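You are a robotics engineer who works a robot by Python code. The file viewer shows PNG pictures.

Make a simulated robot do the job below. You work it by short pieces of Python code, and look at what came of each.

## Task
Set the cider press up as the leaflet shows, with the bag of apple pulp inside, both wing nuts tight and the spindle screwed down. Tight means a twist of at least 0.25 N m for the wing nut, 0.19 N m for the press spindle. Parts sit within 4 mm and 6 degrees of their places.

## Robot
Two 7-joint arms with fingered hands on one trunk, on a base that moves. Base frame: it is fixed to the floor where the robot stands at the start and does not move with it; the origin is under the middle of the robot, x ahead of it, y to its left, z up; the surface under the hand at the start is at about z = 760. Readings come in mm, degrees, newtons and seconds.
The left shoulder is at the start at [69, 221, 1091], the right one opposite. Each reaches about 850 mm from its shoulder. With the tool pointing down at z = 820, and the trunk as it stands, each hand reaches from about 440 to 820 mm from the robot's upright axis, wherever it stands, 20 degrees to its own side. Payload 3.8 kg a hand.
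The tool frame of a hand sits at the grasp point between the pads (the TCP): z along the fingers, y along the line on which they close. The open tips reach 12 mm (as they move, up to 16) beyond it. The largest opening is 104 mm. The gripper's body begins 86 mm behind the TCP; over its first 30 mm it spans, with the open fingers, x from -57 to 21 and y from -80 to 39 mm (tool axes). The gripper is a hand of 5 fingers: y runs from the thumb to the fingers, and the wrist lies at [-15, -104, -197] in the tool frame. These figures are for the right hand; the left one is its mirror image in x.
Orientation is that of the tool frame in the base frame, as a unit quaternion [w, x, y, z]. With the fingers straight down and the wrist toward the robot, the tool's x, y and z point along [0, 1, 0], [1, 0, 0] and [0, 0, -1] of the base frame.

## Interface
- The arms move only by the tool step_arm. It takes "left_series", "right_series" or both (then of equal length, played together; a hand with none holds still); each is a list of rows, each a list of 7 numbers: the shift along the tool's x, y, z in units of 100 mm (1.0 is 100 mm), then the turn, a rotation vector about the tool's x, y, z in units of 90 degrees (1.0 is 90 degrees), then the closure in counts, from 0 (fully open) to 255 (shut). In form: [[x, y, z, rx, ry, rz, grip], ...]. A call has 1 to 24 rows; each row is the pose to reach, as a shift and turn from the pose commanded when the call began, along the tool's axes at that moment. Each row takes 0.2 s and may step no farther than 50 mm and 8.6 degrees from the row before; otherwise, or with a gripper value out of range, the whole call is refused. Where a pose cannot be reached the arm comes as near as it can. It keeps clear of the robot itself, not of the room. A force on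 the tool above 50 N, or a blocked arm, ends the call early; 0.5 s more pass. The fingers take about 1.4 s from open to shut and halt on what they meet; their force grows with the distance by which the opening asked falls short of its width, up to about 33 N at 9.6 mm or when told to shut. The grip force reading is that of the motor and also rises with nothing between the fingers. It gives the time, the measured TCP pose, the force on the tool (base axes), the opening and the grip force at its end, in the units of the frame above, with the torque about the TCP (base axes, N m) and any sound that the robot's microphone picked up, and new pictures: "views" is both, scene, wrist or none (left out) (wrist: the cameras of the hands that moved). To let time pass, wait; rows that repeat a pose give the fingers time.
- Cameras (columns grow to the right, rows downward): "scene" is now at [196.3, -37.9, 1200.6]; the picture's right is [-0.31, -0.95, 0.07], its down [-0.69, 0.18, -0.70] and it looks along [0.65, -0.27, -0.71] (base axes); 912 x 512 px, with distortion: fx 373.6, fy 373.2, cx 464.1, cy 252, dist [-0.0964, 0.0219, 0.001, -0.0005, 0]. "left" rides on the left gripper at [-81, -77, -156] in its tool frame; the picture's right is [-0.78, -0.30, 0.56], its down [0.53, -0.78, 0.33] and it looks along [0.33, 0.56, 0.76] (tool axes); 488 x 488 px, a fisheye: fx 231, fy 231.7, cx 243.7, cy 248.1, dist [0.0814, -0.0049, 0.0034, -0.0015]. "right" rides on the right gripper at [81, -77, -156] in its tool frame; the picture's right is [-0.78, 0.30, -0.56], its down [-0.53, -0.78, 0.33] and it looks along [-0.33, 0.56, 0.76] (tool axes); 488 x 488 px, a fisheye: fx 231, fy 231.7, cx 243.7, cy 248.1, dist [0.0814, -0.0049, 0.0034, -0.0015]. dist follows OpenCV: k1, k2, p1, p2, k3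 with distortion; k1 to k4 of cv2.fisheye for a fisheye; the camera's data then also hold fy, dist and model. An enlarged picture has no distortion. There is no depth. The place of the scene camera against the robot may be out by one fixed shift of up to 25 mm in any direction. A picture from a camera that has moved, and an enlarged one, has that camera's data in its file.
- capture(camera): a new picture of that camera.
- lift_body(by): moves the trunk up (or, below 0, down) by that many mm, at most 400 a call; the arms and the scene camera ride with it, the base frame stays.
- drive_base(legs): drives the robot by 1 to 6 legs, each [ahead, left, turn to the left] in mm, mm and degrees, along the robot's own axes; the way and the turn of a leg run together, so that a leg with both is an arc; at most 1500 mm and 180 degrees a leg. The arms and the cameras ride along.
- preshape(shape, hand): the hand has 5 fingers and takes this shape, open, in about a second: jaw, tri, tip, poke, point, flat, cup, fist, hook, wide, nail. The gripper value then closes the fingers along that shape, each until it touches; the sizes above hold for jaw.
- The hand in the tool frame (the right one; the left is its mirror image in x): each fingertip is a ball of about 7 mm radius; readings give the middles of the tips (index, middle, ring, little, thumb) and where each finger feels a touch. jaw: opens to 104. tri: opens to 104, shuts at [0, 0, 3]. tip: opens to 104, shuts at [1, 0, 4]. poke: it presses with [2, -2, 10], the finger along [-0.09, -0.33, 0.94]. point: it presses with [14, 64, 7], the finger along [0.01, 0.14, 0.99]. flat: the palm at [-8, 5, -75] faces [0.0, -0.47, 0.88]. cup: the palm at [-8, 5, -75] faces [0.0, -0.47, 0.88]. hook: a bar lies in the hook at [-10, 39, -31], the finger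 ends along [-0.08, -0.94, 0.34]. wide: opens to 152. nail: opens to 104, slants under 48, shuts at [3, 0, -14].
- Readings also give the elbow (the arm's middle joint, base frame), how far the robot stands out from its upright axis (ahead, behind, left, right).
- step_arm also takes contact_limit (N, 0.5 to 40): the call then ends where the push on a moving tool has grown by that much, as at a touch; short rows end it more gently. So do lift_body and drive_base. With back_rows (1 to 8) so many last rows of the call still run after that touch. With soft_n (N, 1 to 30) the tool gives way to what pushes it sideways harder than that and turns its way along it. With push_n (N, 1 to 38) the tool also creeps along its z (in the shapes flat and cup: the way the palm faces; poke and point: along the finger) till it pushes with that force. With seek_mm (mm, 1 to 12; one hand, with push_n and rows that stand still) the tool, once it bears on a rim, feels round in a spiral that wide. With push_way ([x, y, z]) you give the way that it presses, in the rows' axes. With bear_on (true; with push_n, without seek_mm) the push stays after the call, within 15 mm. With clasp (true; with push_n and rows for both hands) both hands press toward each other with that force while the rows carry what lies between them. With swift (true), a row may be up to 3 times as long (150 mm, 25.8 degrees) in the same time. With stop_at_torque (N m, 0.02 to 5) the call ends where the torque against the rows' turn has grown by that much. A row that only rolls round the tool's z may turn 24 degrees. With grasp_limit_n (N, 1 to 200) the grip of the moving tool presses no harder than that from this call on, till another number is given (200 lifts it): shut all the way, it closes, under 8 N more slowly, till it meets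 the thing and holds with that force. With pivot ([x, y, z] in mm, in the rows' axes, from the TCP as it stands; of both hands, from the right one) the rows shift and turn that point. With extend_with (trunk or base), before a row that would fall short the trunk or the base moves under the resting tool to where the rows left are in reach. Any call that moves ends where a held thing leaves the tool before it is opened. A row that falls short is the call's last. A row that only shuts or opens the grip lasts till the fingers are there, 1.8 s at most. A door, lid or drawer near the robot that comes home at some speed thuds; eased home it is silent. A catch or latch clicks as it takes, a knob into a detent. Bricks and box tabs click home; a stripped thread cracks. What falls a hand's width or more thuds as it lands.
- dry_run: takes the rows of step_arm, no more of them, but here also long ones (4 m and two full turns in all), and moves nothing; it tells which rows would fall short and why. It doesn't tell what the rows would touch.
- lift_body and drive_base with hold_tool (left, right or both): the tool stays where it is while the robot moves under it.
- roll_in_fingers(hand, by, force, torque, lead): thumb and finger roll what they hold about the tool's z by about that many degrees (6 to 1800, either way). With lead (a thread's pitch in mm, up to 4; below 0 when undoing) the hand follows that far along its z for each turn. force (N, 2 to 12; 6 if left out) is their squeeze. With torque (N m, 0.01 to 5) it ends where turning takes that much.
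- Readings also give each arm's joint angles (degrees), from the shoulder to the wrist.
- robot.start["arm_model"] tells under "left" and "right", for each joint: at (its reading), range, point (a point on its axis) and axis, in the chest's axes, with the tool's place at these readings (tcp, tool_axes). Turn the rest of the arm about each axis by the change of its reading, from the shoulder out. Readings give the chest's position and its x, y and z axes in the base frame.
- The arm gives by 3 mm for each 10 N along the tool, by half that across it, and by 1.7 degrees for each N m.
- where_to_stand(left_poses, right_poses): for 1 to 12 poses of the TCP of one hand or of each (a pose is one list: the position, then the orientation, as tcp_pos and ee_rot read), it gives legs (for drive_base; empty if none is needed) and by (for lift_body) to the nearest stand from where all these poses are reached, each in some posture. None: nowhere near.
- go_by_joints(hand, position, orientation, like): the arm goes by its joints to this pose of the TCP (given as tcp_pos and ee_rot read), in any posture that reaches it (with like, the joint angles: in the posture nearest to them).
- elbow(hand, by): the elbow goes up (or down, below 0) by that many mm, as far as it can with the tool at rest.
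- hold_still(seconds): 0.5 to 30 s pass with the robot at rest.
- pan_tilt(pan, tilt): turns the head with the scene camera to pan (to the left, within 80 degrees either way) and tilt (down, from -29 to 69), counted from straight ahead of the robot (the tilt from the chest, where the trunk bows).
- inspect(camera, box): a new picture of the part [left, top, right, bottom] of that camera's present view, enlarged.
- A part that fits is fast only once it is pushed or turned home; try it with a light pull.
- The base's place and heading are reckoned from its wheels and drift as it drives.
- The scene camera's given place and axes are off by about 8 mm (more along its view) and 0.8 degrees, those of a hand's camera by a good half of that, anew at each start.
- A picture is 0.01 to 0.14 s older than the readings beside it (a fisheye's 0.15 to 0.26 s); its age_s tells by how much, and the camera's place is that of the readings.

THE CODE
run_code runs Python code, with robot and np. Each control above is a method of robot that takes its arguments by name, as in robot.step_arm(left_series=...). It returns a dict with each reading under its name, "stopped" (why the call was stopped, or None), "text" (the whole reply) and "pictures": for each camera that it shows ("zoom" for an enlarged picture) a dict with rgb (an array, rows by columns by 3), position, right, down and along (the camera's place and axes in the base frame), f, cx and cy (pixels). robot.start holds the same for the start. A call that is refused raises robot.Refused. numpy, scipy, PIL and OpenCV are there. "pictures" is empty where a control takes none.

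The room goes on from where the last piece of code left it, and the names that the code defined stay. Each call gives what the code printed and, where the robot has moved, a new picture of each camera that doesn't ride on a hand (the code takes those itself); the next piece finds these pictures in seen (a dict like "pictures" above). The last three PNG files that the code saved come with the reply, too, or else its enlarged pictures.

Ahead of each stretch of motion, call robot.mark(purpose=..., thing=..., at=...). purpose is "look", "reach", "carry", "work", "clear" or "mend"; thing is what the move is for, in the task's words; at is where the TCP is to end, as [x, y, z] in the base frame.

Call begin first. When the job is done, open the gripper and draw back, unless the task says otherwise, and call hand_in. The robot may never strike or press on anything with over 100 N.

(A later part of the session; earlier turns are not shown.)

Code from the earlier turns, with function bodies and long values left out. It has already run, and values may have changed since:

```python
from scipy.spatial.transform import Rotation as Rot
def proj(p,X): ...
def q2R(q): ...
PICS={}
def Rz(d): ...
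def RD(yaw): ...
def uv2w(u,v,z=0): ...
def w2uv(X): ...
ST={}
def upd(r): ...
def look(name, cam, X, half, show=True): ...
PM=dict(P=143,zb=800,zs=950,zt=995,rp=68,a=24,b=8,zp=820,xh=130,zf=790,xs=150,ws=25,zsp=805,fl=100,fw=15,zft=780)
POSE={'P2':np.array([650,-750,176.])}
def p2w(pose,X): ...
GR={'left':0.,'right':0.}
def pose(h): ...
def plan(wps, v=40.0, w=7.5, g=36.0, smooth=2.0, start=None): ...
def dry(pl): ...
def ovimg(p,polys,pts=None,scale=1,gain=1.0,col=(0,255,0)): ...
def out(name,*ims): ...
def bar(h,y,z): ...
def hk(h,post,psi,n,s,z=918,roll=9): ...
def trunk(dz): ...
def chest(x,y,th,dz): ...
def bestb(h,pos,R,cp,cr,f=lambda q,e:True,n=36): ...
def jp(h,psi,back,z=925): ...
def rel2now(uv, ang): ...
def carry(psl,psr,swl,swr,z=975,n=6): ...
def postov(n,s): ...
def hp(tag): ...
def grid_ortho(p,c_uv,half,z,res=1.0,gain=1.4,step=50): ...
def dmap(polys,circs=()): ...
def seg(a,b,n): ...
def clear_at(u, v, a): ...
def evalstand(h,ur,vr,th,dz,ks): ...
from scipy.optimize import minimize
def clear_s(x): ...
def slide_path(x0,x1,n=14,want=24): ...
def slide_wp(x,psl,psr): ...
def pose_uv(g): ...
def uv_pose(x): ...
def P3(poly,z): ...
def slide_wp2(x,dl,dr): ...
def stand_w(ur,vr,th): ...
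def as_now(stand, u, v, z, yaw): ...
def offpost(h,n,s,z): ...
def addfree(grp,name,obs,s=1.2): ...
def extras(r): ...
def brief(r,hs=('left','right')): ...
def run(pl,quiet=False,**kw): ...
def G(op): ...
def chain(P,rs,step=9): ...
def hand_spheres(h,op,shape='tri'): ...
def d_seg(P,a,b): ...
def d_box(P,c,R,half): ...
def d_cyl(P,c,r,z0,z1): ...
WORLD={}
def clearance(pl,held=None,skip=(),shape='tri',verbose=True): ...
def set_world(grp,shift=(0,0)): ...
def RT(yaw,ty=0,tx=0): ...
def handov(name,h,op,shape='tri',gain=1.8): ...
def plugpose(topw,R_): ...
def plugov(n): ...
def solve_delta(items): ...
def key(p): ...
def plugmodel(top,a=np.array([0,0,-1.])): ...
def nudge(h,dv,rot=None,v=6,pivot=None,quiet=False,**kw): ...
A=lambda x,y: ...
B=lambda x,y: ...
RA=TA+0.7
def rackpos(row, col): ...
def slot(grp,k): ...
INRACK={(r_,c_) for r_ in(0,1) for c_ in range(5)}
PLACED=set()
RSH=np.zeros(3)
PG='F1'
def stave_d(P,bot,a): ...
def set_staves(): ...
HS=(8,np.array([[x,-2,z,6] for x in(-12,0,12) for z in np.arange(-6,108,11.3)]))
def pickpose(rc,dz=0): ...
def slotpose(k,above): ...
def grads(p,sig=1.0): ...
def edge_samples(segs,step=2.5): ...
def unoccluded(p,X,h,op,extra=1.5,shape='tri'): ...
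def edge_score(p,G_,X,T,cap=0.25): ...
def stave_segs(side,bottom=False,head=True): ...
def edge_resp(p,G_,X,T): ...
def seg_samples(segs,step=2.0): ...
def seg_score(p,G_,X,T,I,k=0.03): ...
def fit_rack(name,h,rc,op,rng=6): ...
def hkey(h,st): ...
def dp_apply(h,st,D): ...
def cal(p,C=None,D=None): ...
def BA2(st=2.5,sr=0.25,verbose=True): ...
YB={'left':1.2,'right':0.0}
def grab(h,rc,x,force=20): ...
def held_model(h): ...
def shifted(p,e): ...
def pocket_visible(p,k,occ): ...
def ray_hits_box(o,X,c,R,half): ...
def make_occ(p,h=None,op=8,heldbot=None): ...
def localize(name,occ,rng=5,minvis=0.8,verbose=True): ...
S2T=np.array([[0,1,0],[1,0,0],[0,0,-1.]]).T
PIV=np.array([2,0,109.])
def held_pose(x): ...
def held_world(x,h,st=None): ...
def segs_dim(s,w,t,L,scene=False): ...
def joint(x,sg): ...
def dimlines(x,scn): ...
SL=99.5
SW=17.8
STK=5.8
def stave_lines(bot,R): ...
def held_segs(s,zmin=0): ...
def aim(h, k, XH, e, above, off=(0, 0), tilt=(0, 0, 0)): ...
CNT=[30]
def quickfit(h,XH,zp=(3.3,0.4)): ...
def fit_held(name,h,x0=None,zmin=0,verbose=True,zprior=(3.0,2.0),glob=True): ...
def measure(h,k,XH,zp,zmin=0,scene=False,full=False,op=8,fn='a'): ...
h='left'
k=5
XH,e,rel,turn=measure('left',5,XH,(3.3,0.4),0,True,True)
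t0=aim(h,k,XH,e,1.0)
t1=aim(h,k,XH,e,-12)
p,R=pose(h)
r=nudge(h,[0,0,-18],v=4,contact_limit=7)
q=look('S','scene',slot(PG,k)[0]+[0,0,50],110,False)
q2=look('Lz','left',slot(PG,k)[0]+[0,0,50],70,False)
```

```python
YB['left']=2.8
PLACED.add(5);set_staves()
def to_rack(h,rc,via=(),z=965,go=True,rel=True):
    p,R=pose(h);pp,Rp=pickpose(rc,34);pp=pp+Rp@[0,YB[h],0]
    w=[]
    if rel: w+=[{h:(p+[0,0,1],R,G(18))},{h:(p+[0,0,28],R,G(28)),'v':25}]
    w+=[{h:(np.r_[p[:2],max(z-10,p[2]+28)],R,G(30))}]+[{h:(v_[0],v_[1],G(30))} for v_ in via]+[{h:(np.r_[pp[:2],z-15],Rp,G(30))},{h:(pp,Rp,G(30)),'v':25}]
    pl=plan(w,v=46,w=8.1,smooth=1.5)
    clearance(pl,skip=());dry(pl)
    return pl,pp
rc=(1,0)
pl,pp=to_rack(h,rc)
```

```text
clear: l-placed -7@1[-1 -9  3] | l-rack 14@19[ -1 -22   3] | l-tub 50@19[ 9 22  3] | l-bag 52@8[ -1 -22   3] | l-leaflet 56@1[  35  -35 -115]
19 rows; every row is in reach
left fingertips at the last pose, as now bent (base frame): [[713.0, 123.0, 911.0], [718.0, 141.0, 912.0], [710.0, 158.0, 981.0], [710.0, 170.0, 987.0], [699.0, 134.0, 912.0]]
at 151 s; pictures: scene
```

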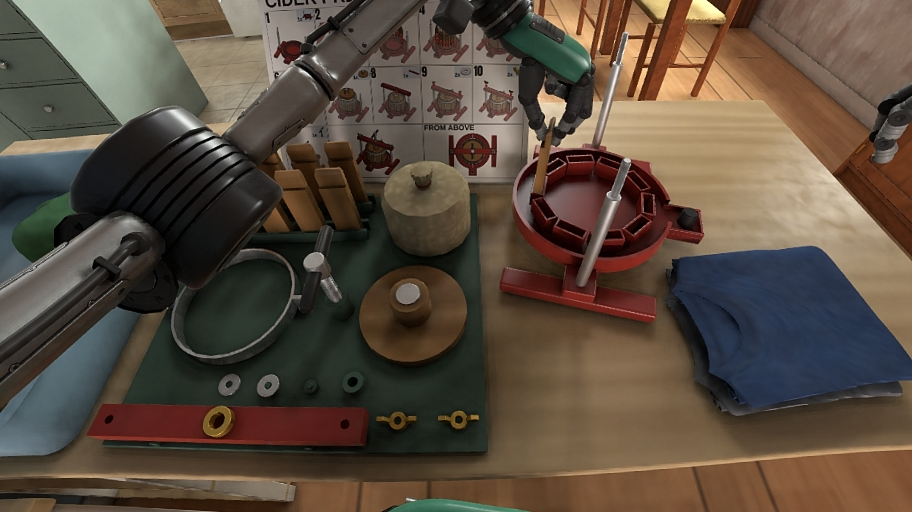

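```python
def release(h,op=24,thing='stave'):
    robot.mark(purpose='clear',thing=thing,at=list(pose(h)[0]+[0,0,30]))
    r=upd(robot.step_arm(**{h+'_series':[[0,0,0,0,0,0,G(op)]]},views='none'));GR[h]=G(op);return r
def to_rack(h,rc,via=(),z=965):
    p,R=pose(h);pp,Rp=pickpose(rc,34);pp=pp+Rp@[0,YB[h],0]
    w=[{h:(p+[0,0,32],R,G(30)),'v':30}]+[{h:(v_[0],v_[1],G(30))} for v_ in via]+[{h:(np.r_[pp[:2],z-20],Rp,G(30))},{h:(pp,Rp,G(30)),'v':25}]
    pl=plan(w,v=46,w=8.1,smooth=1.5)
    return pl,pp
release(h)
pl,pp=to_rack(h,rc);clearance(pl)
robot.mark(purpose='reach',thing='stave',at=list(pickpose(rc)[0]))
r=run(pl)
look('Lr2',h,rackpos(*rc)+[0,0,95],55,False)
x,im=fit_rack('Lr2',h,rc,30)
q=look('S','scene',slot(PG,5)[0]+[0,0,40],150,False)
out('a',im,ovimg(q,[],gain=1.4))
```

```text
clear: l-placed 4@1[ -1 -20   3] | l-rack 14@17[ -1 -22   3] | l-bag 43@6[ -1 -22   3] | l-tub 50@17[ 9 22  3] | l-leaflet 56@1[  35  -35 -115]
t=156.5 stopped=None
 left: [707.  134.6 914.7] yaw -9.8 z[ 0.    0.01 -1.  ] F[-0.4, 0.0, 0.1] T[0.0, -0.01, 0.04] open 29.3 gf 0.0 q[ 39  75 -18  97  65 -67  21] elb[ 313  299 1051]
rack fit [-3.47 -1.07  5.19  0.18] score 0.681 (coarse 0.753, median 0.399) 147
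at 157 s; pictures: scene, a.png
```

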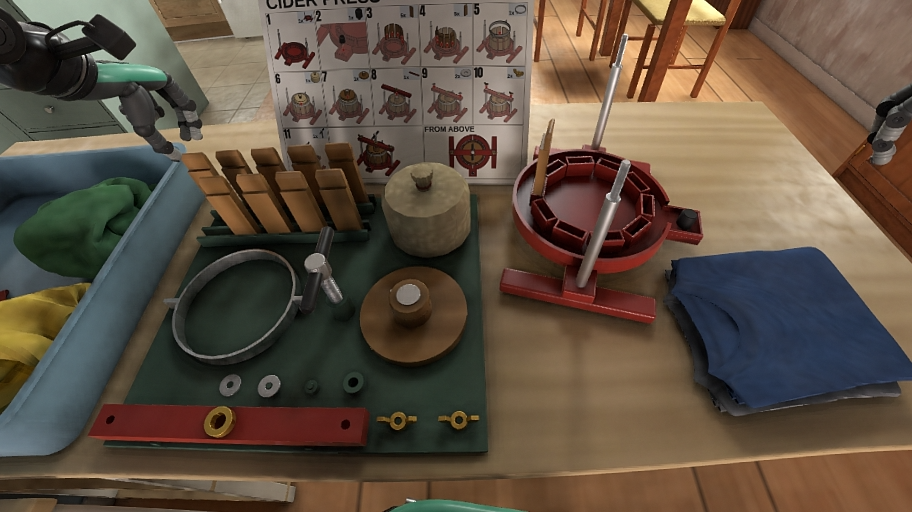

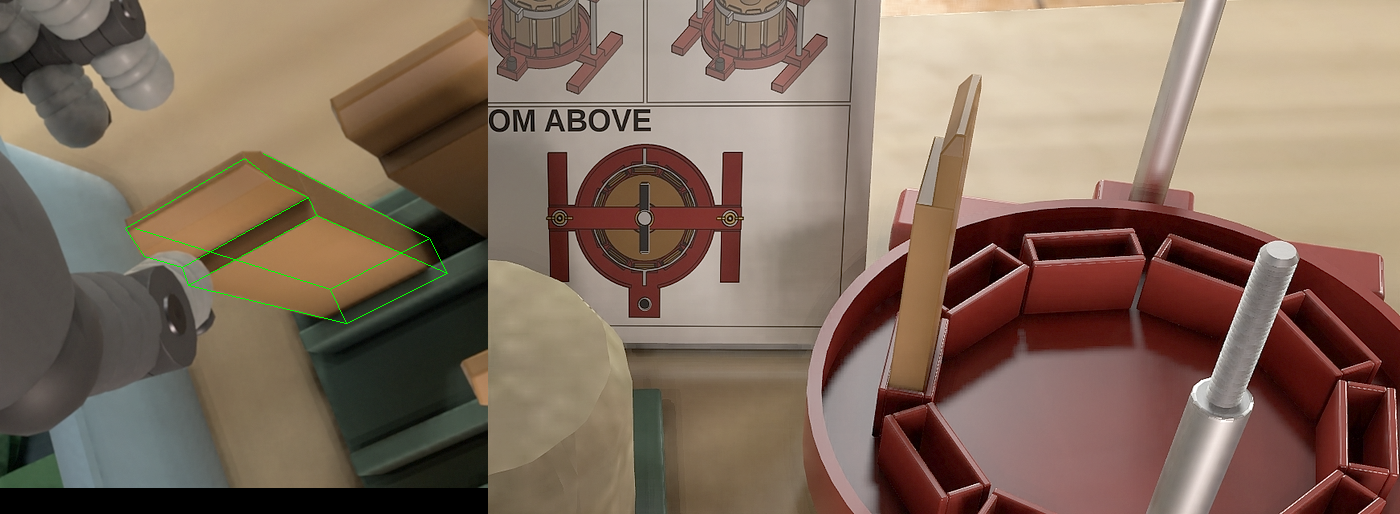

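```python
tgt=grab(h,rc,x,8)
INRACK.discard(rc);set_staves()
def to_slot(h,k,above=5,z=1012,via=(),XH0=None):
    p,R=pose(h)
    XH0=np.array([0,-YB[h]+0.5,3.3,0,0,0]) if XH0 is None else XH0
    t=aim(h,k,XH0,EL[h],above)
    w=[{h:(p+[0,0,28],R,None),'v':16},{h:(np.r_[p[:2],z-12],R,None)}]+[{h:(v_[0],v_[1],None)} for v_ in via]+[{h:(np.r_[t[0][:2],z],t[1],None)},{h:(t[0]+[0,0,20],t[1],None),'v':36},{h:t,'v':18}]
    pl=plan(w,v=44,w=8.1,smooth=1.5);return pl,t
EL={'left':np.array([-1,-1.5,0,0.]),'right':np.zeros(4)}
k=6
pl,t=to_slot(h,k);clearance(pl,HS);dry(pl)
look('Lz',h,rackpos(*rc)+[0,0,80],55,False);out('a',ovimg(PICS['Lz'],[],gain=1.3))
```

```text
t=157.7 stopped=None
 left: [710.4 130.4 883.2] yaw -9.8 z[-0.01 -0.   -1.  ] F[0.1, 0.2, 0.4] T[0.04, -0.01, 0.03] open 24.3 gf 0.0 q[ 37  74 -20  96  64 -64  22] elb[ 312  300 1040]
t=159.4 stopped=None
 left: [710.3 130.3 883.7] yaw -9.8 z[-0.01 -0.   -1.  ] F[-0.6, 0.4, 0.5] T[-0.02, -0.03, 0.03] open 0.0 gf 8.0 q[ 37  74 -20  96  64 -64  22] elb[ 312  300 1040]
 {'left_mean force': [0.27, -0.06, 0.51], 'left_touch': [[-8.9, 1.9, 5.0], [9.4, 2.8, 3.8], None, None, [0.3, -5.8, 3.3]], 'right_mean force': [-0.04, -0.14, 0.02]}
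[[-9.1, 7.3, 5.3], [8.8, 8.2, 3.6], [25.7, -7.5, -59.7], [35.2, -7.6, -65.3], [0.4, -10.7, 3.2]]
clear: l-rack -6@6[-12  -2 107] | l-bag 4@12[  0  -2 107] | l-tray 5@20[-12  -2 107] | l-placed 10@18[12 -2 50] | l-tub 38@1[ 42   8 -38]
20 rows; every row is in reach
left fingertips at the last pose, as now bent (base frame): [[547.0, -357.0, 935.0], [565.0, -355.0, 936.0], [578.0, -338.0, 999.0], [589.0, -335.0, 1005.0], [553.0, -339.0, 937.0]]
at 159 s; pictures: scene, a.png
```

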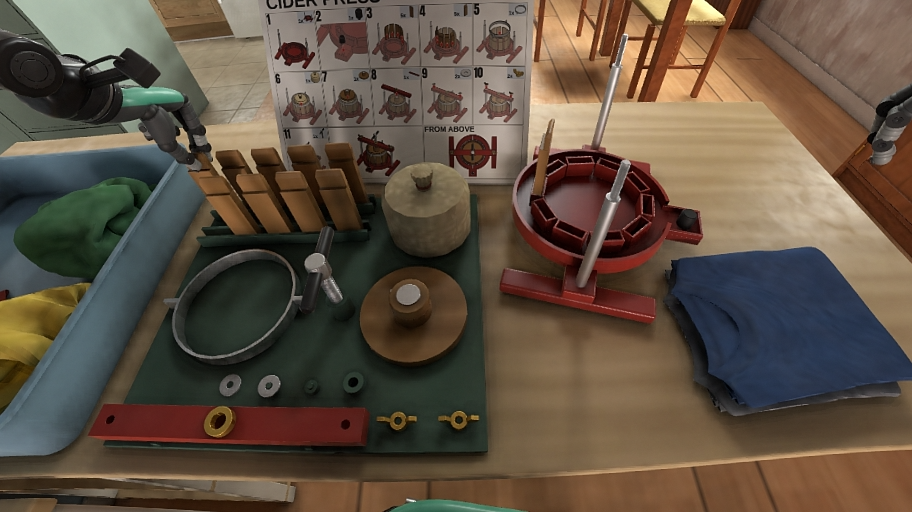

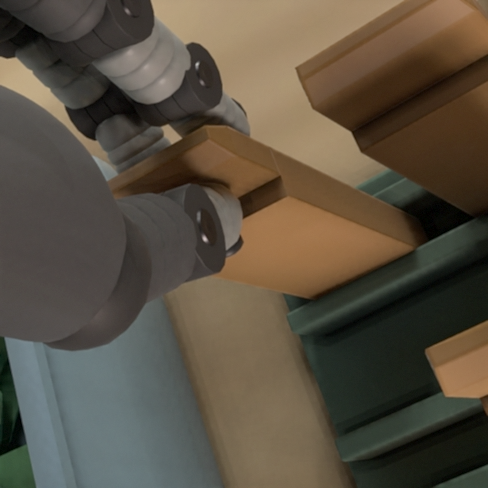

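```python
def to_slot(h,k,above=5,z=1030,z2=None,via=(),XH0=None):
    p,R=pose(h);z2=z if z2 is None else z2
    XH0=np.array([0,-YB[h]+0.5,3.3,0,0,0]) if XH0 is None else XH0
    t=aim(h,k,XH0,EL[h],above)
    w=[{h:(p+[0,0,26],R,None),'v':18},{h:(np.r_[p[:2],z],R,None)}]+[{h:(v_[0],v_[1],None)} for v_ in via]+[{h:(np.r_[t[0][:2],z2],t[1],None)},{h:(t[0]+[0,0,16],t[1],None),'v':36},{h:t,'v':18}]
    pl=plan(w,v=45,w=8.1,smooth=1.5);return pl,t
pl,t=to_slot(h,k,z=1028,z2=1000,via=[(uv2w(575,-120,1022),RD(-62))]);cl=clearance(pl,HS,skip=('tray',));rr=dry(pl)
if cl>10 and 'every row is in reach' in rr['text']:
    robot.mark(purpose='carry',thing='stave',at=list(t[0]))
    r=run(pl);print(ST['left_fingertips'])
    XH,e,rel,turn=measure(h,k,None,(3.3,1.5),0,True,True)
```

```text
clear: l-placed 10@18[12 -2 50] | l-rack 13@5[-12  -2 107] | l-bag 31@13[ 12  -2 107] | l-tub 38@1[ 42   8 -38] | l-spindle 64@11[-12  -2 107]
20 rows; every row is in reach
left fingertips at the last pose, as now bent (base frame): [[547.0, -357.0, 935.0], [565.0, -355.0, 936.0], [578.0, -338.0, 999.0], [589.0, -335.0, 1005.0], [553.0, -339.0, 937.0]]
at 159 s; pictures: scene
```

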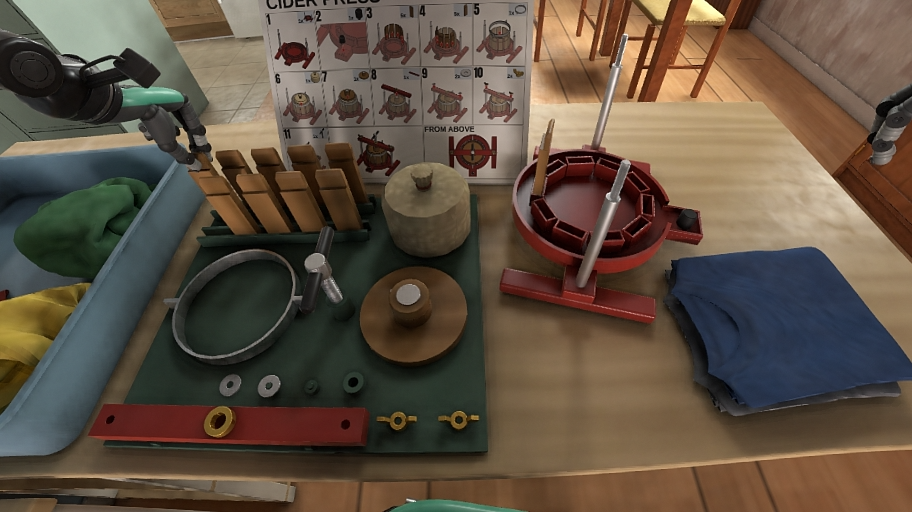

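```python
robot.mark(purpose='carry',thing='stave',at=list(t[0]))
r=run(pl);print(ST['left_fingertips'])
XH,e,rel,turn=measure(h,k,None,(3.3,1.5),0,True,True)
```

```text
t=163.9 stopped=None
 left: [ 554.9 -348.7  939.7] yaw -80.5 z[-0.  0. -1.] F[0.2, 0.1, -0.9] T[-0.01, 0.03, 0.0] open 0.1 gf 8.5 q[ 74  17 -49  88  65 -81  -8] elb[436  30 997]
 {'left_touch': [[-8.6, 1.0, 4.4], [9.8, 2.6, 2.9], None, None, [-0.3, -4.7, 2.1]]}
[[-9.5, 6.0, 4.4], [8.8, 8.2, 3.6], [24.5, -4.1, -65.0], [37.0, -6.0, -70.7], [0.4, -10.7, 3.2]]
held [ 0.66 -3.9   1.41  0.45  0.81  3.74] foot [  2.35  -6.7  110.38] score 0.744
L44w cam corr [-1.2  -2.86 -0.36  0.04] pockets [0, 1, 7, 8, 9] rms 0.18
>> foot in slot axes [-1.75  0.67  4.48] turn [ 0.81  0.57 -3.85]
at 164 s; pictures: scene, a.png
```

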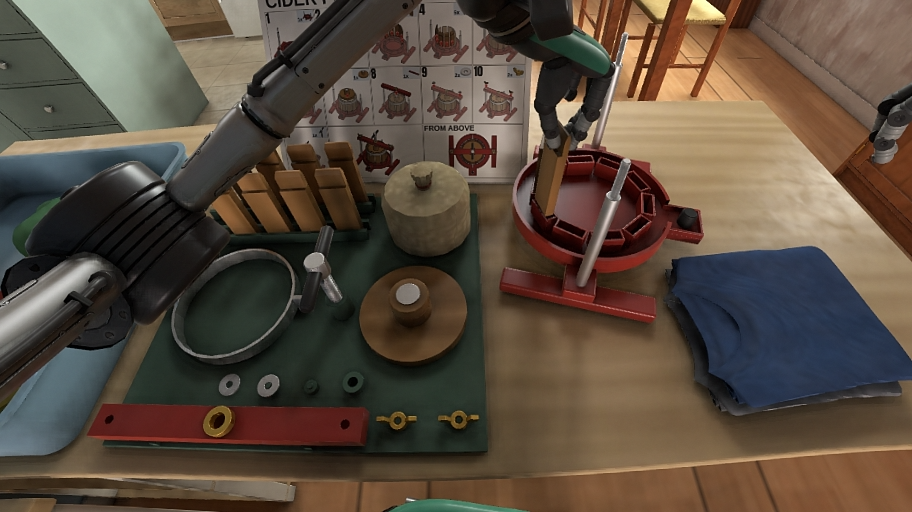

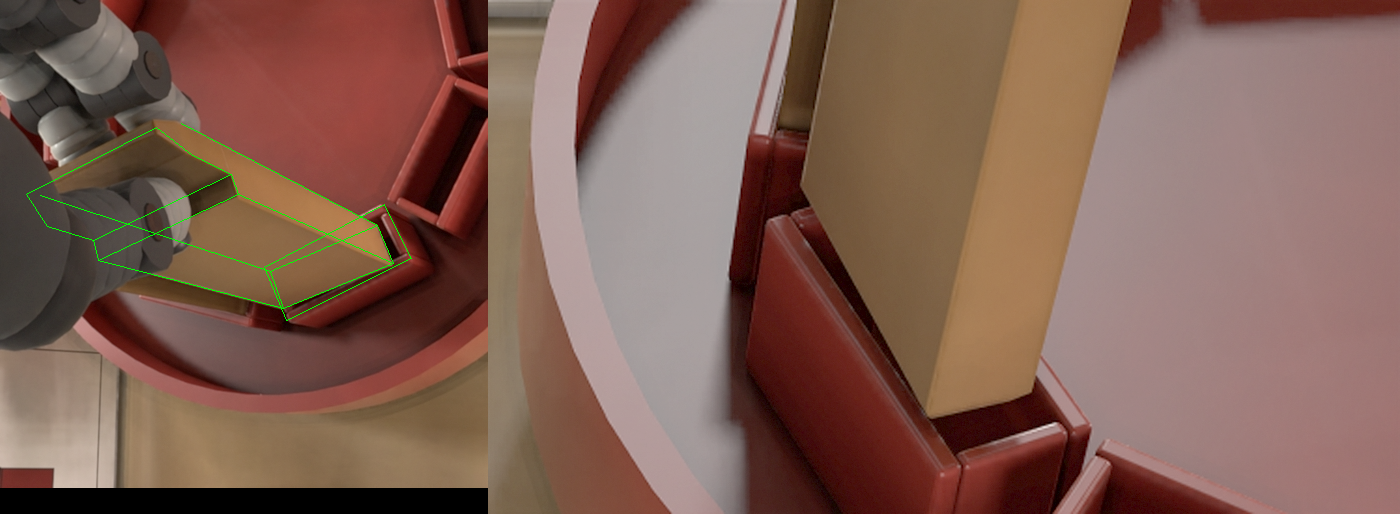

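```python
def insert(h,k,XH,e,lim=5,off=(0,0),show=True):
    t0=aim(h,k,XH,e,2.5,off);t1=aim(h,k,XH,e,-3,off);t2=aim(h,k,XH,e,-30,off)
    robot.mark(purpose='carry',thing='stave',at=list(aim(h,k,XH,e,-24.5,off)[0]))
    r=run(plan([{h:t0,'v':2.5},{h:t1,'v':3},{h:t2}],v=5,w=3,smooth=1),contact_limit=lim,quiet=True)
    dep=aim(h,k,XH,e,0,off)[0][2]-pose(h)[0][2]
    print('depth %.1f'%dep,ST[h+'_fingertips'][0],ST[h+'_fingertips'][1],ST[h+'_fingertips'][4])
    if show:
        c=slot(PG,k)[0];q=look('S','scene',c+[0,0,40],110,False);q2=look('Lz',h,c+[0,0,50],70,False);out('a',ovimg(q2,[],gain=1.3),ovimg(q,[],gain=1.6))
    return dep
dep=insert(h,k,XH,e)
```

```text
t=165.4 stopped=stopped in row 5 (left hand): the force on the tool changed by as much as was asked; the commanded pose now lies on the row's line, as far along as the tool got
 left: [ 555.3 -349.3  937.2] yaw -76.6 z[-0.01 -0.01 -1.  ] F[-1.0, 0.3, 0.1] T[0.0, -0.01, -0.01] open 0.0 gf 8.1 q[ 73  17 -49  88  62 -81  -4] elb[435  35 995]
 {'left_touch': [[-8.0, 1.8, 4.9], [8.7, 2.8, 4.2], None, None, [-1.0, -4.8, 4.5]]}
depth -1.9 [-8.3, 6.2, 4.2] [8.8, 8.2, 3.6] [-1.1, -10.4, 2.1]
at 165 s; pictures: scene, a.png
```

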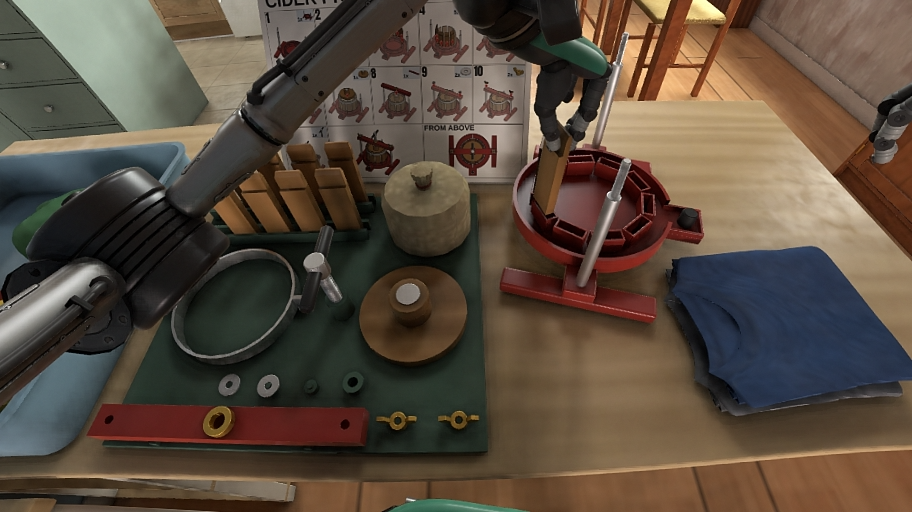

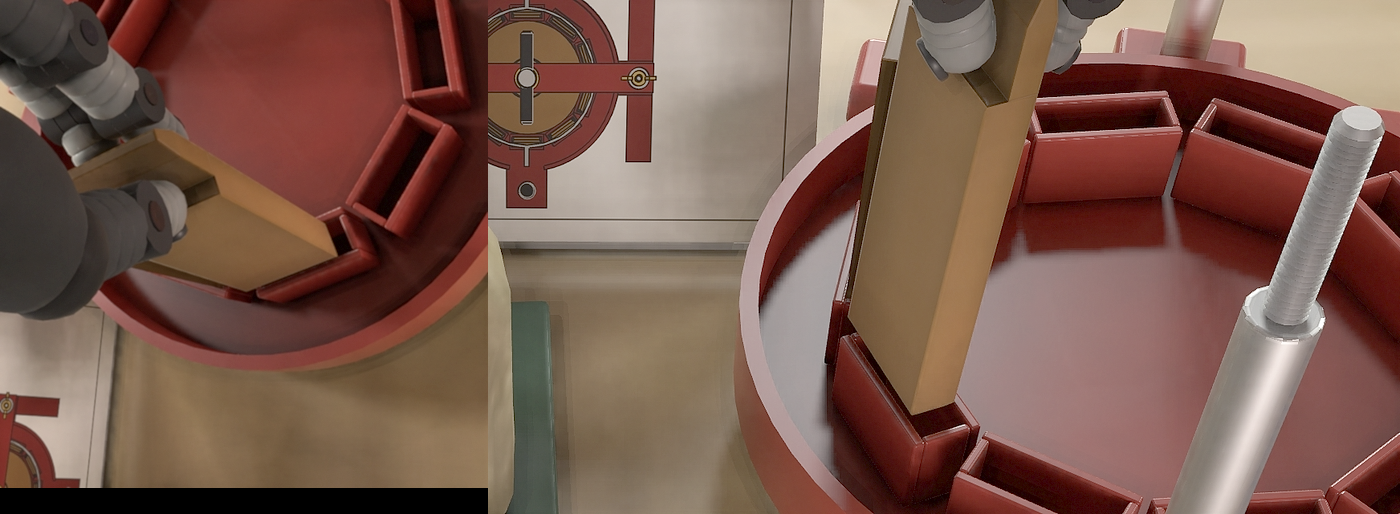

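```python
XH2,e2,rel,turn=measure(h,k,XH,(XH[2],1.5),0,True,True)
```

```text
held [ 0.56 -4.42 -1.16  0.92  2.95  3.31] foot [  6.32  -8.   107.64] score 0.714
L45w cam corr [-0.45 -2.76 -0.58  0.04] pockets [0, 1, 7, 8, 9] rms 0.20
>> foot in slot axes [-1.53  3.77  4.34] turn [2.2  0.48 0.5 ]
at 165 s; pictures: a.png
```

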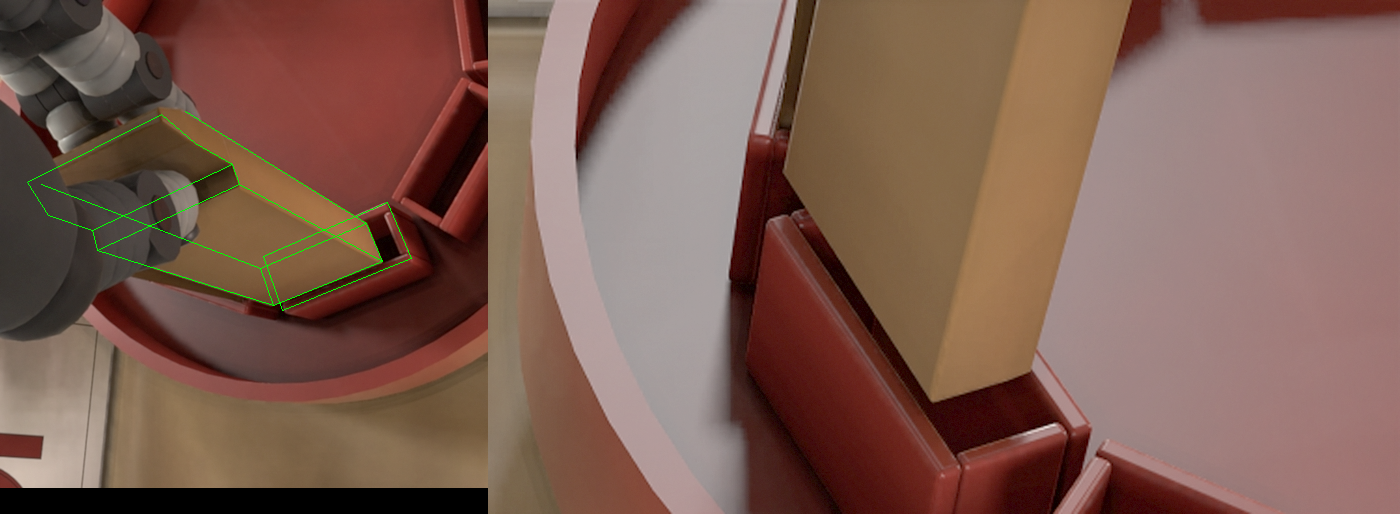

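```python
def vis_segs(o,ztop=SL):
    w=SW;t=STK;S=[];fx={-1:o[0]<-t-15,1:o[0]>t+15};fy={-1:o[1]<-w-15,1:o[1]>w+15}
    for sx in(-1,1):
        for sy in(-1,1):
            if fx[sx] or fy[sy]: S+=[((sx*t,sy*w,2),(sx*t,sy*w,22)),((sx*t,sy*w,22),(sx*t,sy*w,ztop))]
        if fx[sx]: S+=[((sx*t,-w+1,0),(sx*t,0,0)),((sx*t,0,0),(sx*t,w-1,0))]
        if fy[sx]: S+=[((-t+1,sx*w,0),(t-1,sx*w,0))]
    return S
def measure2(h,k,XH=None,zp=(2.0,2.0),op=8,fn='a',full=True):
    CNT[0]+=1;n=h[0].upper()+str(CNT[0]);p,R=pose(h);c,y=slot(PG,k)
    b,Rs=held_world(XH if XH is not None else np.array([0,-2,3,0,0,0.]),h)
    look(n+'h',h,b+Rs[:,2]*58,56,False);look(n+'w',h,[*POSE[PG][:2],824],122,False)
    look(n+'s','scene',c+[0,0,18],62,False);look(n+'t','scene',[*POSE[PG][:2],824],150,False)
    return solve2(n,h,k,XH,zp,op,fn,full)
def solve2(n,h,k,XH=None,zp=(2.0,2.0),op=8,fn='a',full=True):
    c,y=slot(PG,k);st=PICS[n+'h']['st']
    XH=fit_held(n+'h',h,XH,0,zprior=zp,glob=full or XH is None,verbose=False);b,Rs=held_world(XH,h,st)
    e=localize(n+'w',make_occ(cal(PICS[n+'w']),h,op,(b,Rs)))
    b1=b+e[:3];R1=Rz(e[3])@Rs
    es=localize(n+'t',make_occ(cal(PICS[n+'t']),h,op,(b1,R1)),minvis=0.85)
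    ph=shifted(cal(PICS[n+'h']),e);ps=shifted(cal(PICS[n+'s']),es)
    print('hand only: rel',(b1-c)@Rz(y),'held',XH)
    s=-1 if h=='left' else 1
    Ph,Th,Ih=seg_samples(held_segs(s,0),2.5);ok=unoccluded(cal(PICS[n+'h']),b+Ph@Rs.T,h,4,0.5)|(Ph[:,2]<55);Ph,Th,Ih=Ph[ok],Th[ok],Ih[ok]
    Ps,Ts,Is=seg_samples(vis_segs((ps['position']-b1)@R1,60),1.5);X=b1+Ps@R1.T;uv=proj(ps,X)
    ok=make_occ(ps,h,op)(X)&(uv[:,0]>25)&(uv[:,0]<887)&(uv[:,1]>25)&(uv[:,1]<487);Ps,Ts,Is=Ps[ok],Ts[ok],Is[ok]
    Gh={sg:grads(ph,sg) for sg in(1.0,2.0)};Gs={sg:grads(ps,sg*1.8) for sg in(1.0,2.0)}
    def ps_(x): return b1+x[:3],Rot.from_rotvec(np.radians(x[3:])).as_matrix()@R1
    ws=0.6*min(1,len(Ps)/100)
    def sc(x,sg):
        bb,RR=ps_(x);return seg_score(ph,Gh[sg],bb+Ph@RR.T,Th@RR.T,Ih,0.03/sg**.7)+(ws*seg_score(ps,Gs[sg],bb+Ps@RR.T,Ts@RR.T,Is,0.018/sg**.7) if len(Ps)>10 else 0)
    ray_=(b1-ph['position']);ray_/=np.linalg.norm(ray_)
    L=sorted([(sc(np.r_[ray_*a+[dx,dy,0],0,0,0],2.0),a,dx,dy) for a in np.arange(-6,6.1,0.75) for dx in(-.7,0,.7) for dy in(-.7,0,.7)],reverse=True);res=[]
    for l in L[:4]:
        x=np.r_[ray_*l[1]+[l[2],l[3],0],0,0,0]
        for sg,st_ in((2.0,0.5),(1.0,0.25)):
            r=minimize(lambda x:-sc(x,sg),x,method='Nelder-Mead',options=dict(initial_simplex=np.r_[[x],x+st_*np.diag([1,1,1.5,.7,.7,2])],xatol=.02,fatol=3e-5,maxfev=500));x=r.x
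        res.append((r.fun,x))
    f,x=min(res,key=lambda a:a[0]);bb,RR=ps_(x)
    rel=(bb-c)@Rz(y);turn=np.degrees(Rot.from_matrix(Rz(y).T@RR).as_rotvec())
    p=np.array(st[h+'_tcp_pos']);R=q2R(st[h+'_ee_rot']);Rt=R.T@Rz(-e[3])@RR;bt=R.T@(bb-e[:3]-p)
    XH=np.r_[bt+Rt@PIV,np.degrees(Rot.from_matrix(Rt@S2T.T).as_rotvec())]
    print('>> both: rel',rel,'turn',turn,'held',XH,'score %.2f'%-f,'scene pts',len(Ps))
    pk=[p2w(POSE[PG],Rz(36*k)@np.array([PM['rp']+i*6.6,j*18.6,PM['zp']]))[None] for i,j in((1,1),(1,-1),(-1,-1),(-1,1),(1,1))];pk=[np.concatenate(pk)]
    out(fn,ovimg(ph,stave_lines(bb,RR)+pk,gain=1.3),ovimg(ps,stave_lines(bb,RR)+pk,gain=1.6));return XH,e,rel,turn
XH,e,rel,turn=measure2(h,k,XH2,(0,2))
```

```text
L46w cam corr [-0.35 -2.77 -0.56  0.01] pockets [0, 1, 7, 8, 9] rms 0.21
L46t cam corr [ 0.58 -2.28 -1.53  0.32] pockets [0, 7, 9] rms 0.04
hand only: rel [-2.08  3.28  6.98] held [-0.36 -5.19 -3.77  0.86  3.1   4.39]
>> both: rel [-1.61  3.68  4.67] turn [2.15 0.53 0.21] held [ 0.45 -4.45 -1.48  0.97  2.9   3.58] score 1.21 scene pts 128
at 165 s; pictures: a.png
```

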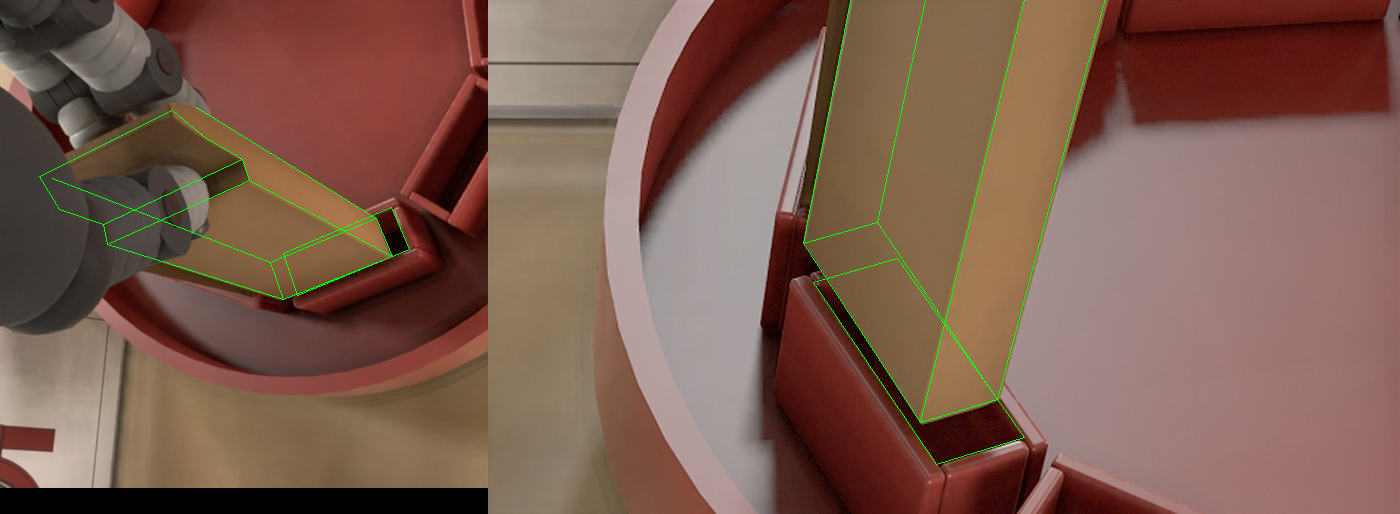

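```python
def shift_to(h,k,rel,turn,above,off=(0,0)):
    # pose that moves the foot to its place by a shift, and a turn about the upright only if needed
    p,R=pose(h);c,y=slot(PG,k);d=Rz(y)@(np.array([off[0],off[1],above])-rel)
    Rn=R
    if abs(turn[2])>1.2:
        b,_=held_world(XH,h);Rn=Rz(-turn[2])@R;p=b+Rz(-turn[2])@(p-b)
    return p+d,Rn,None
t=shift_to(h,k,rel,turn,2.0)
robot.mark(purpose='carry',thing='stave',at=list(t[0]))
r=run(plan([{h:t}],v=4,w=3,smooth=1),quiet=True)
XH,e,rel,turn=measure2(h,k,XH,(XH[2],1),full=False)
```

```text
L47w cam corr [-2.12 -0.91  0.24  0.15] pockets [0, 1, 7, 8, 9] rms 0.20
L47t cam corr [ 0.03 -2.02 -0.95  0.32] pockets [0, 7, 9] rms 0.04
hand only: rel [ 0.25 -0.4   3.28] held [ 0.7  -2.35 -2.39  0.92  2.79  4.7 ]
>> both: rel [ 0.41 -0.2   2.48] turn [ 1.92  0.25 -0.52] held [ 1.17 -2.34 -1.61  0.82  2.67  4.34] score 1.16 scene pts 132
at 166 s; pictures: scene, a.png
```

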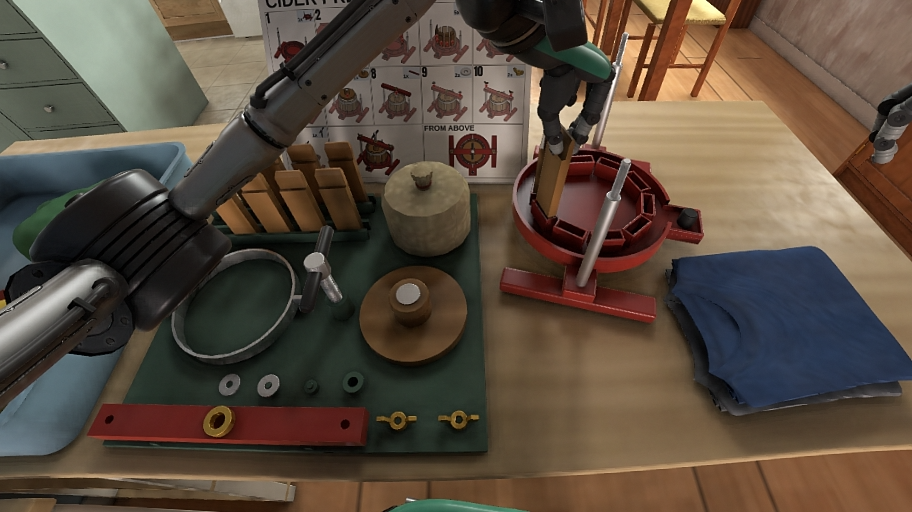

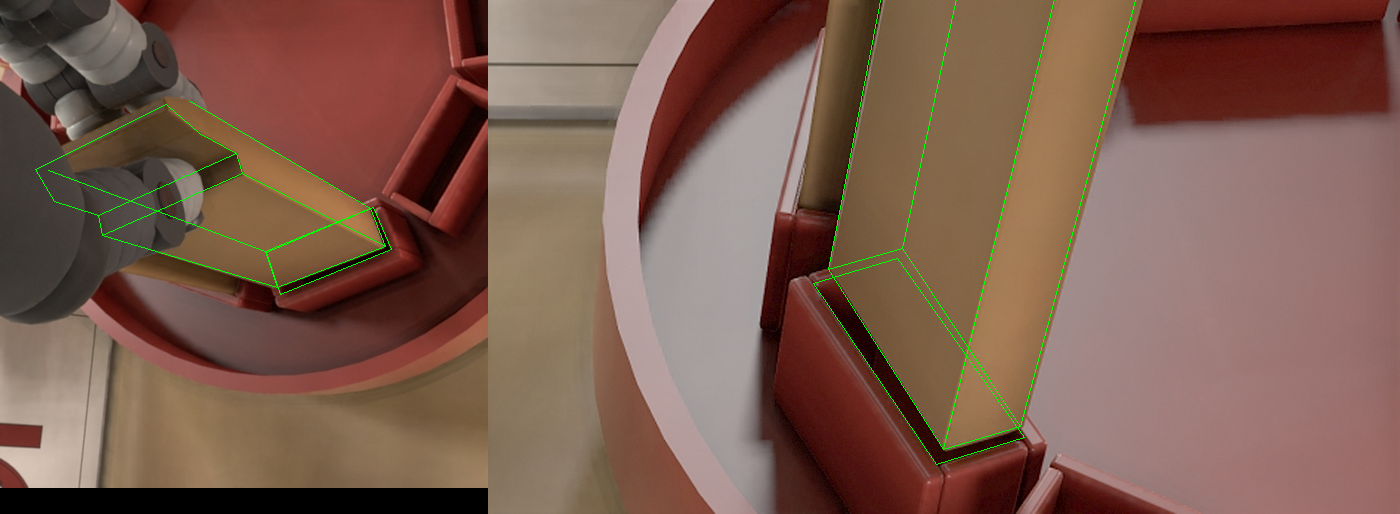

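```python
def insert(h,k,rel,turn,lim=5,show=True):
    p,R=pose(h);c,y=slot(PG,k);Y=Rz(y)
    lean=np.array([np.radians(turn[1]),-np.radians(turn[0]),0])*105   # where the head stands against the foot
    p1=p+Y@(np.array([0,0,0.5])-rel);p2=p1+[0,0,-5];p3=p1-Y@lean*0.8+[0,0,-20];p4=p3+[0,0,-11]
    robot.mark(purpose='carry',thing='stave',at=list(p3+[0,0,-5]))
    r=run(plan([{h:(p1,R,None),'v':3},{h:(p2,R,None),'v':3.5},{h:(p3,R,None)},{h:(p4,R,None)}],v=5,w=3,smooth=1),contact_limit=lim,quiet=True)
    dep=p[2]-rel[2]-pose(h)[0][2]
    print('depth %.1f'%dep)
    if show:
        q=look('S','scene',c+[0,0,40],110,False);q2=look('Lz',h,c+[0,0,50],70,False);out('a',ovimg(q2,[],gain=1.3),ovimg(q,[],gain=1.6))
    return dep
dep=insert(h,k,rel,turn)
```

```text
t=168.6 stopped=stopped in row 9 (left hand): the force on the tool changed by as much as was asked; the commanded pose now lies on the row's line, as far along as the tool got
 left: [ 554.6 -350.7  911.1] yaw -76.6 z[-0.01 -0.01 -1.  ] F[0.5, -0.3, 1.6] T[0.01, 0.02, 0.02] open 0.0 gf 8.0 q[ 71  17 -50  88  61 -78  -4] elb[430  38 976]
 {'left_touch': [[-9.1, 1.3, 5.4], [8.9, 3.3, 2.4], None, None, [-0.1, -6.5, 3.7]]}
depth 20.5
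at 169 s; pictures: scene, a.png
```

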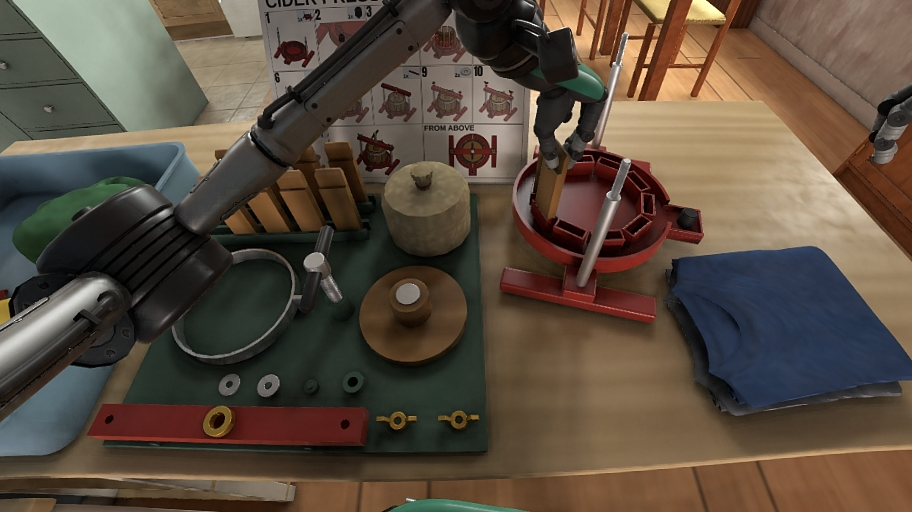

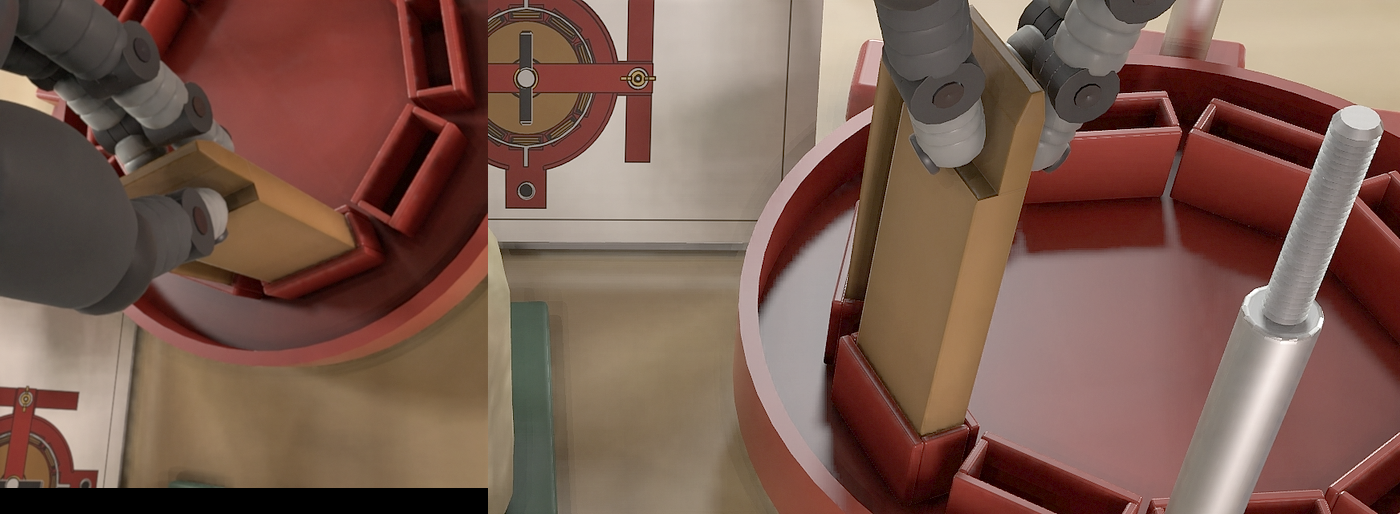

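```python
PLACED.add(k);set_staves();EL[h]=e.copy()
release(h)
rc=(0,1)
pl,pp=to_rack(h,rc);cl=clearance(pl);rr=dry(pl)
assert 'every row is in reach' in rr['text'] and cl>1
robot.mark(purpose='reach',thing='stave',at=list(pickpose(rc)[0]))
r=run(pl)
look('Lr3',h,rackpos(*rc)+[0,0,95],55,False)
x,im=fit_rack('Lr3',h,rc,30)
q=look('S','scene',slot(PG,5)[0]+[0,0,40],150,False)
out('a',im,ovimg(q,sum([stave_lines(slot(PG,k_)[0]-[0,0,22]-np.array([0.3,-2.1,-1.2]),Rz(slot(PG,k_)[1])) for k_ in PLACED],[]),gain=1.4))
```

```text
clear: l-placed 3@1[ -1 -20   3] | l-rack 14@14[ -1 -22   3] | l-bag 44@6[ 9 22  3] | l-spindle 69@8[ -1 -22   3] | l-tray 79@1[ -1 -20   3]
14 rows; every row is in reach
left fingertips at the last pose, as now bent (base frame): [[664.0, 76.0, 910.0], [667.0, 94.0, 910.0], [644.0, 114.0, 970.0], [645.0, 125.0, 976.0], [627.0, 92.0, 911.0]]
t=173.4 stopped=None
 left: [646.2  90.3 915.4] yaw -10.0 z[ 0.  0. -1.] F[0.5, 0.0, -0.1] T[0.03, 0.0, -0.01] open 31.0 gf 0.1 q[ 27  89 -15 114  67 -62  38] elb[ 289  320 1100]
rack fit [-0.69  0.49  4.57  0.59] score 0.746 (coarse 0.821, median 0.461) 151
at 173 s; pictures: scene, a.png
```

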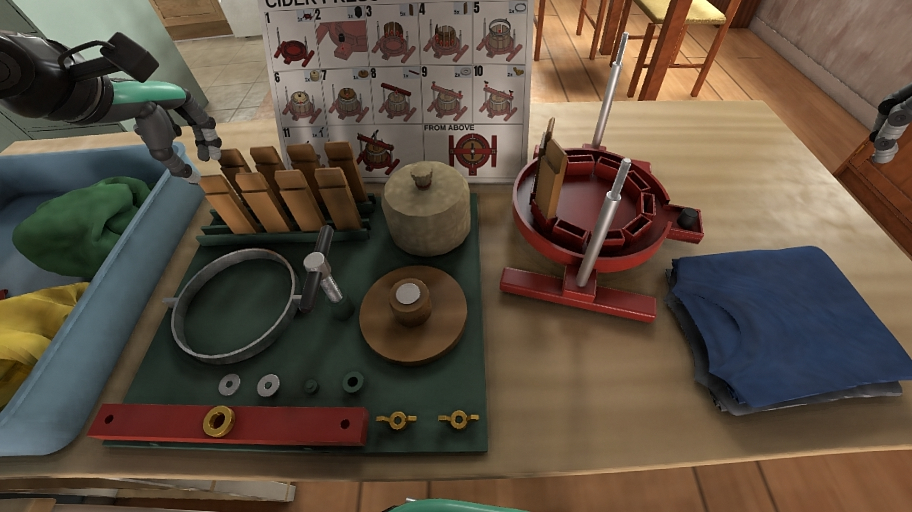

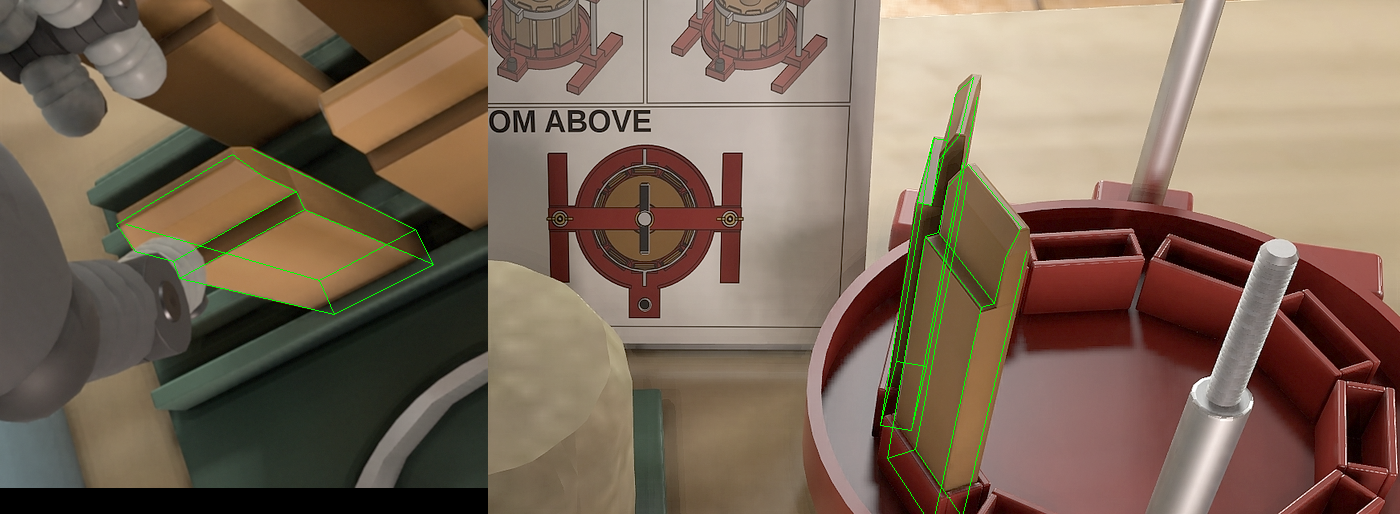

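```python
def grab(h,rc,x,force=8):
    p,R=pickpose(rc);R=RD(RA);tgt=p+x[:3]*[1,1,0.9]+R@[0,YB[h],0]
    p0=pose(h)[0]
    run(plan([{h:(np.r_[tgt[:2],p0[2]-10],R,G(26))},{h:(tgt,R,G(21))}],v=15,smooth=1),quiet=True)
    r=upd(robot.step_arm(**{h+'_series':[[0,0,0,0,0,0,255]]},views='none',grasp_limit_n=force));GR[h]=255
    f=ST[h+'_fingertips'];print('t',ST['time_s'],'gf',ST[h+'_grip_force'],f[0],f[1],f[4],ST.get(h+'_touch'))
    INRACK.discard(rc);set_staves();return tgt
grab(h,rc,x)
k=7
pl,t=to_slot(h,k,above=6,z=1026,z2=1045,via=[(uv2w(545,-60,1035),RD(-35)),(uv2w(572,-215,1048),RD(-42))],XH0=np.array([0.5,-3.3,2.3,0.5,0.5,3.]));cl=clearance(pl,HS,skip=('tray',));rr=dry(pl)
print(w2uv(t[0]))
```

```text
t 176.2 gf 8.5 [-9.4, 7.1, 4.8] [8.8, 7.9, 4.2] [-0.1, -10.0, 2.6] [[-8.8, 2.1, 3.5], [9.6, 1.7, 4.3], None, None, [0.0, -5.4, 3.0]]
clear: l-placed 6@16[ 12  -2 107] | l-rack 12@5[-12  -2 107] | l-postL 28@20[ -3 -30 -58] | l-spindle 40@9[-12  -2 107] | l-bag 73@11[ 12  -2 107]
20 rows; every row is in reach
left fingertips at the last pose, as now bent (base frame): [[519.0, -381.0, 936.0], [532.0, -368.0, 936.0], [531.0, -346.0, 1000.0], [537.0, -337.0, 1006.0], [512.0, -363.0, 937.0]]
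[ 578.42 -268.31  941.59]
at 176 s; pictures: scene
```

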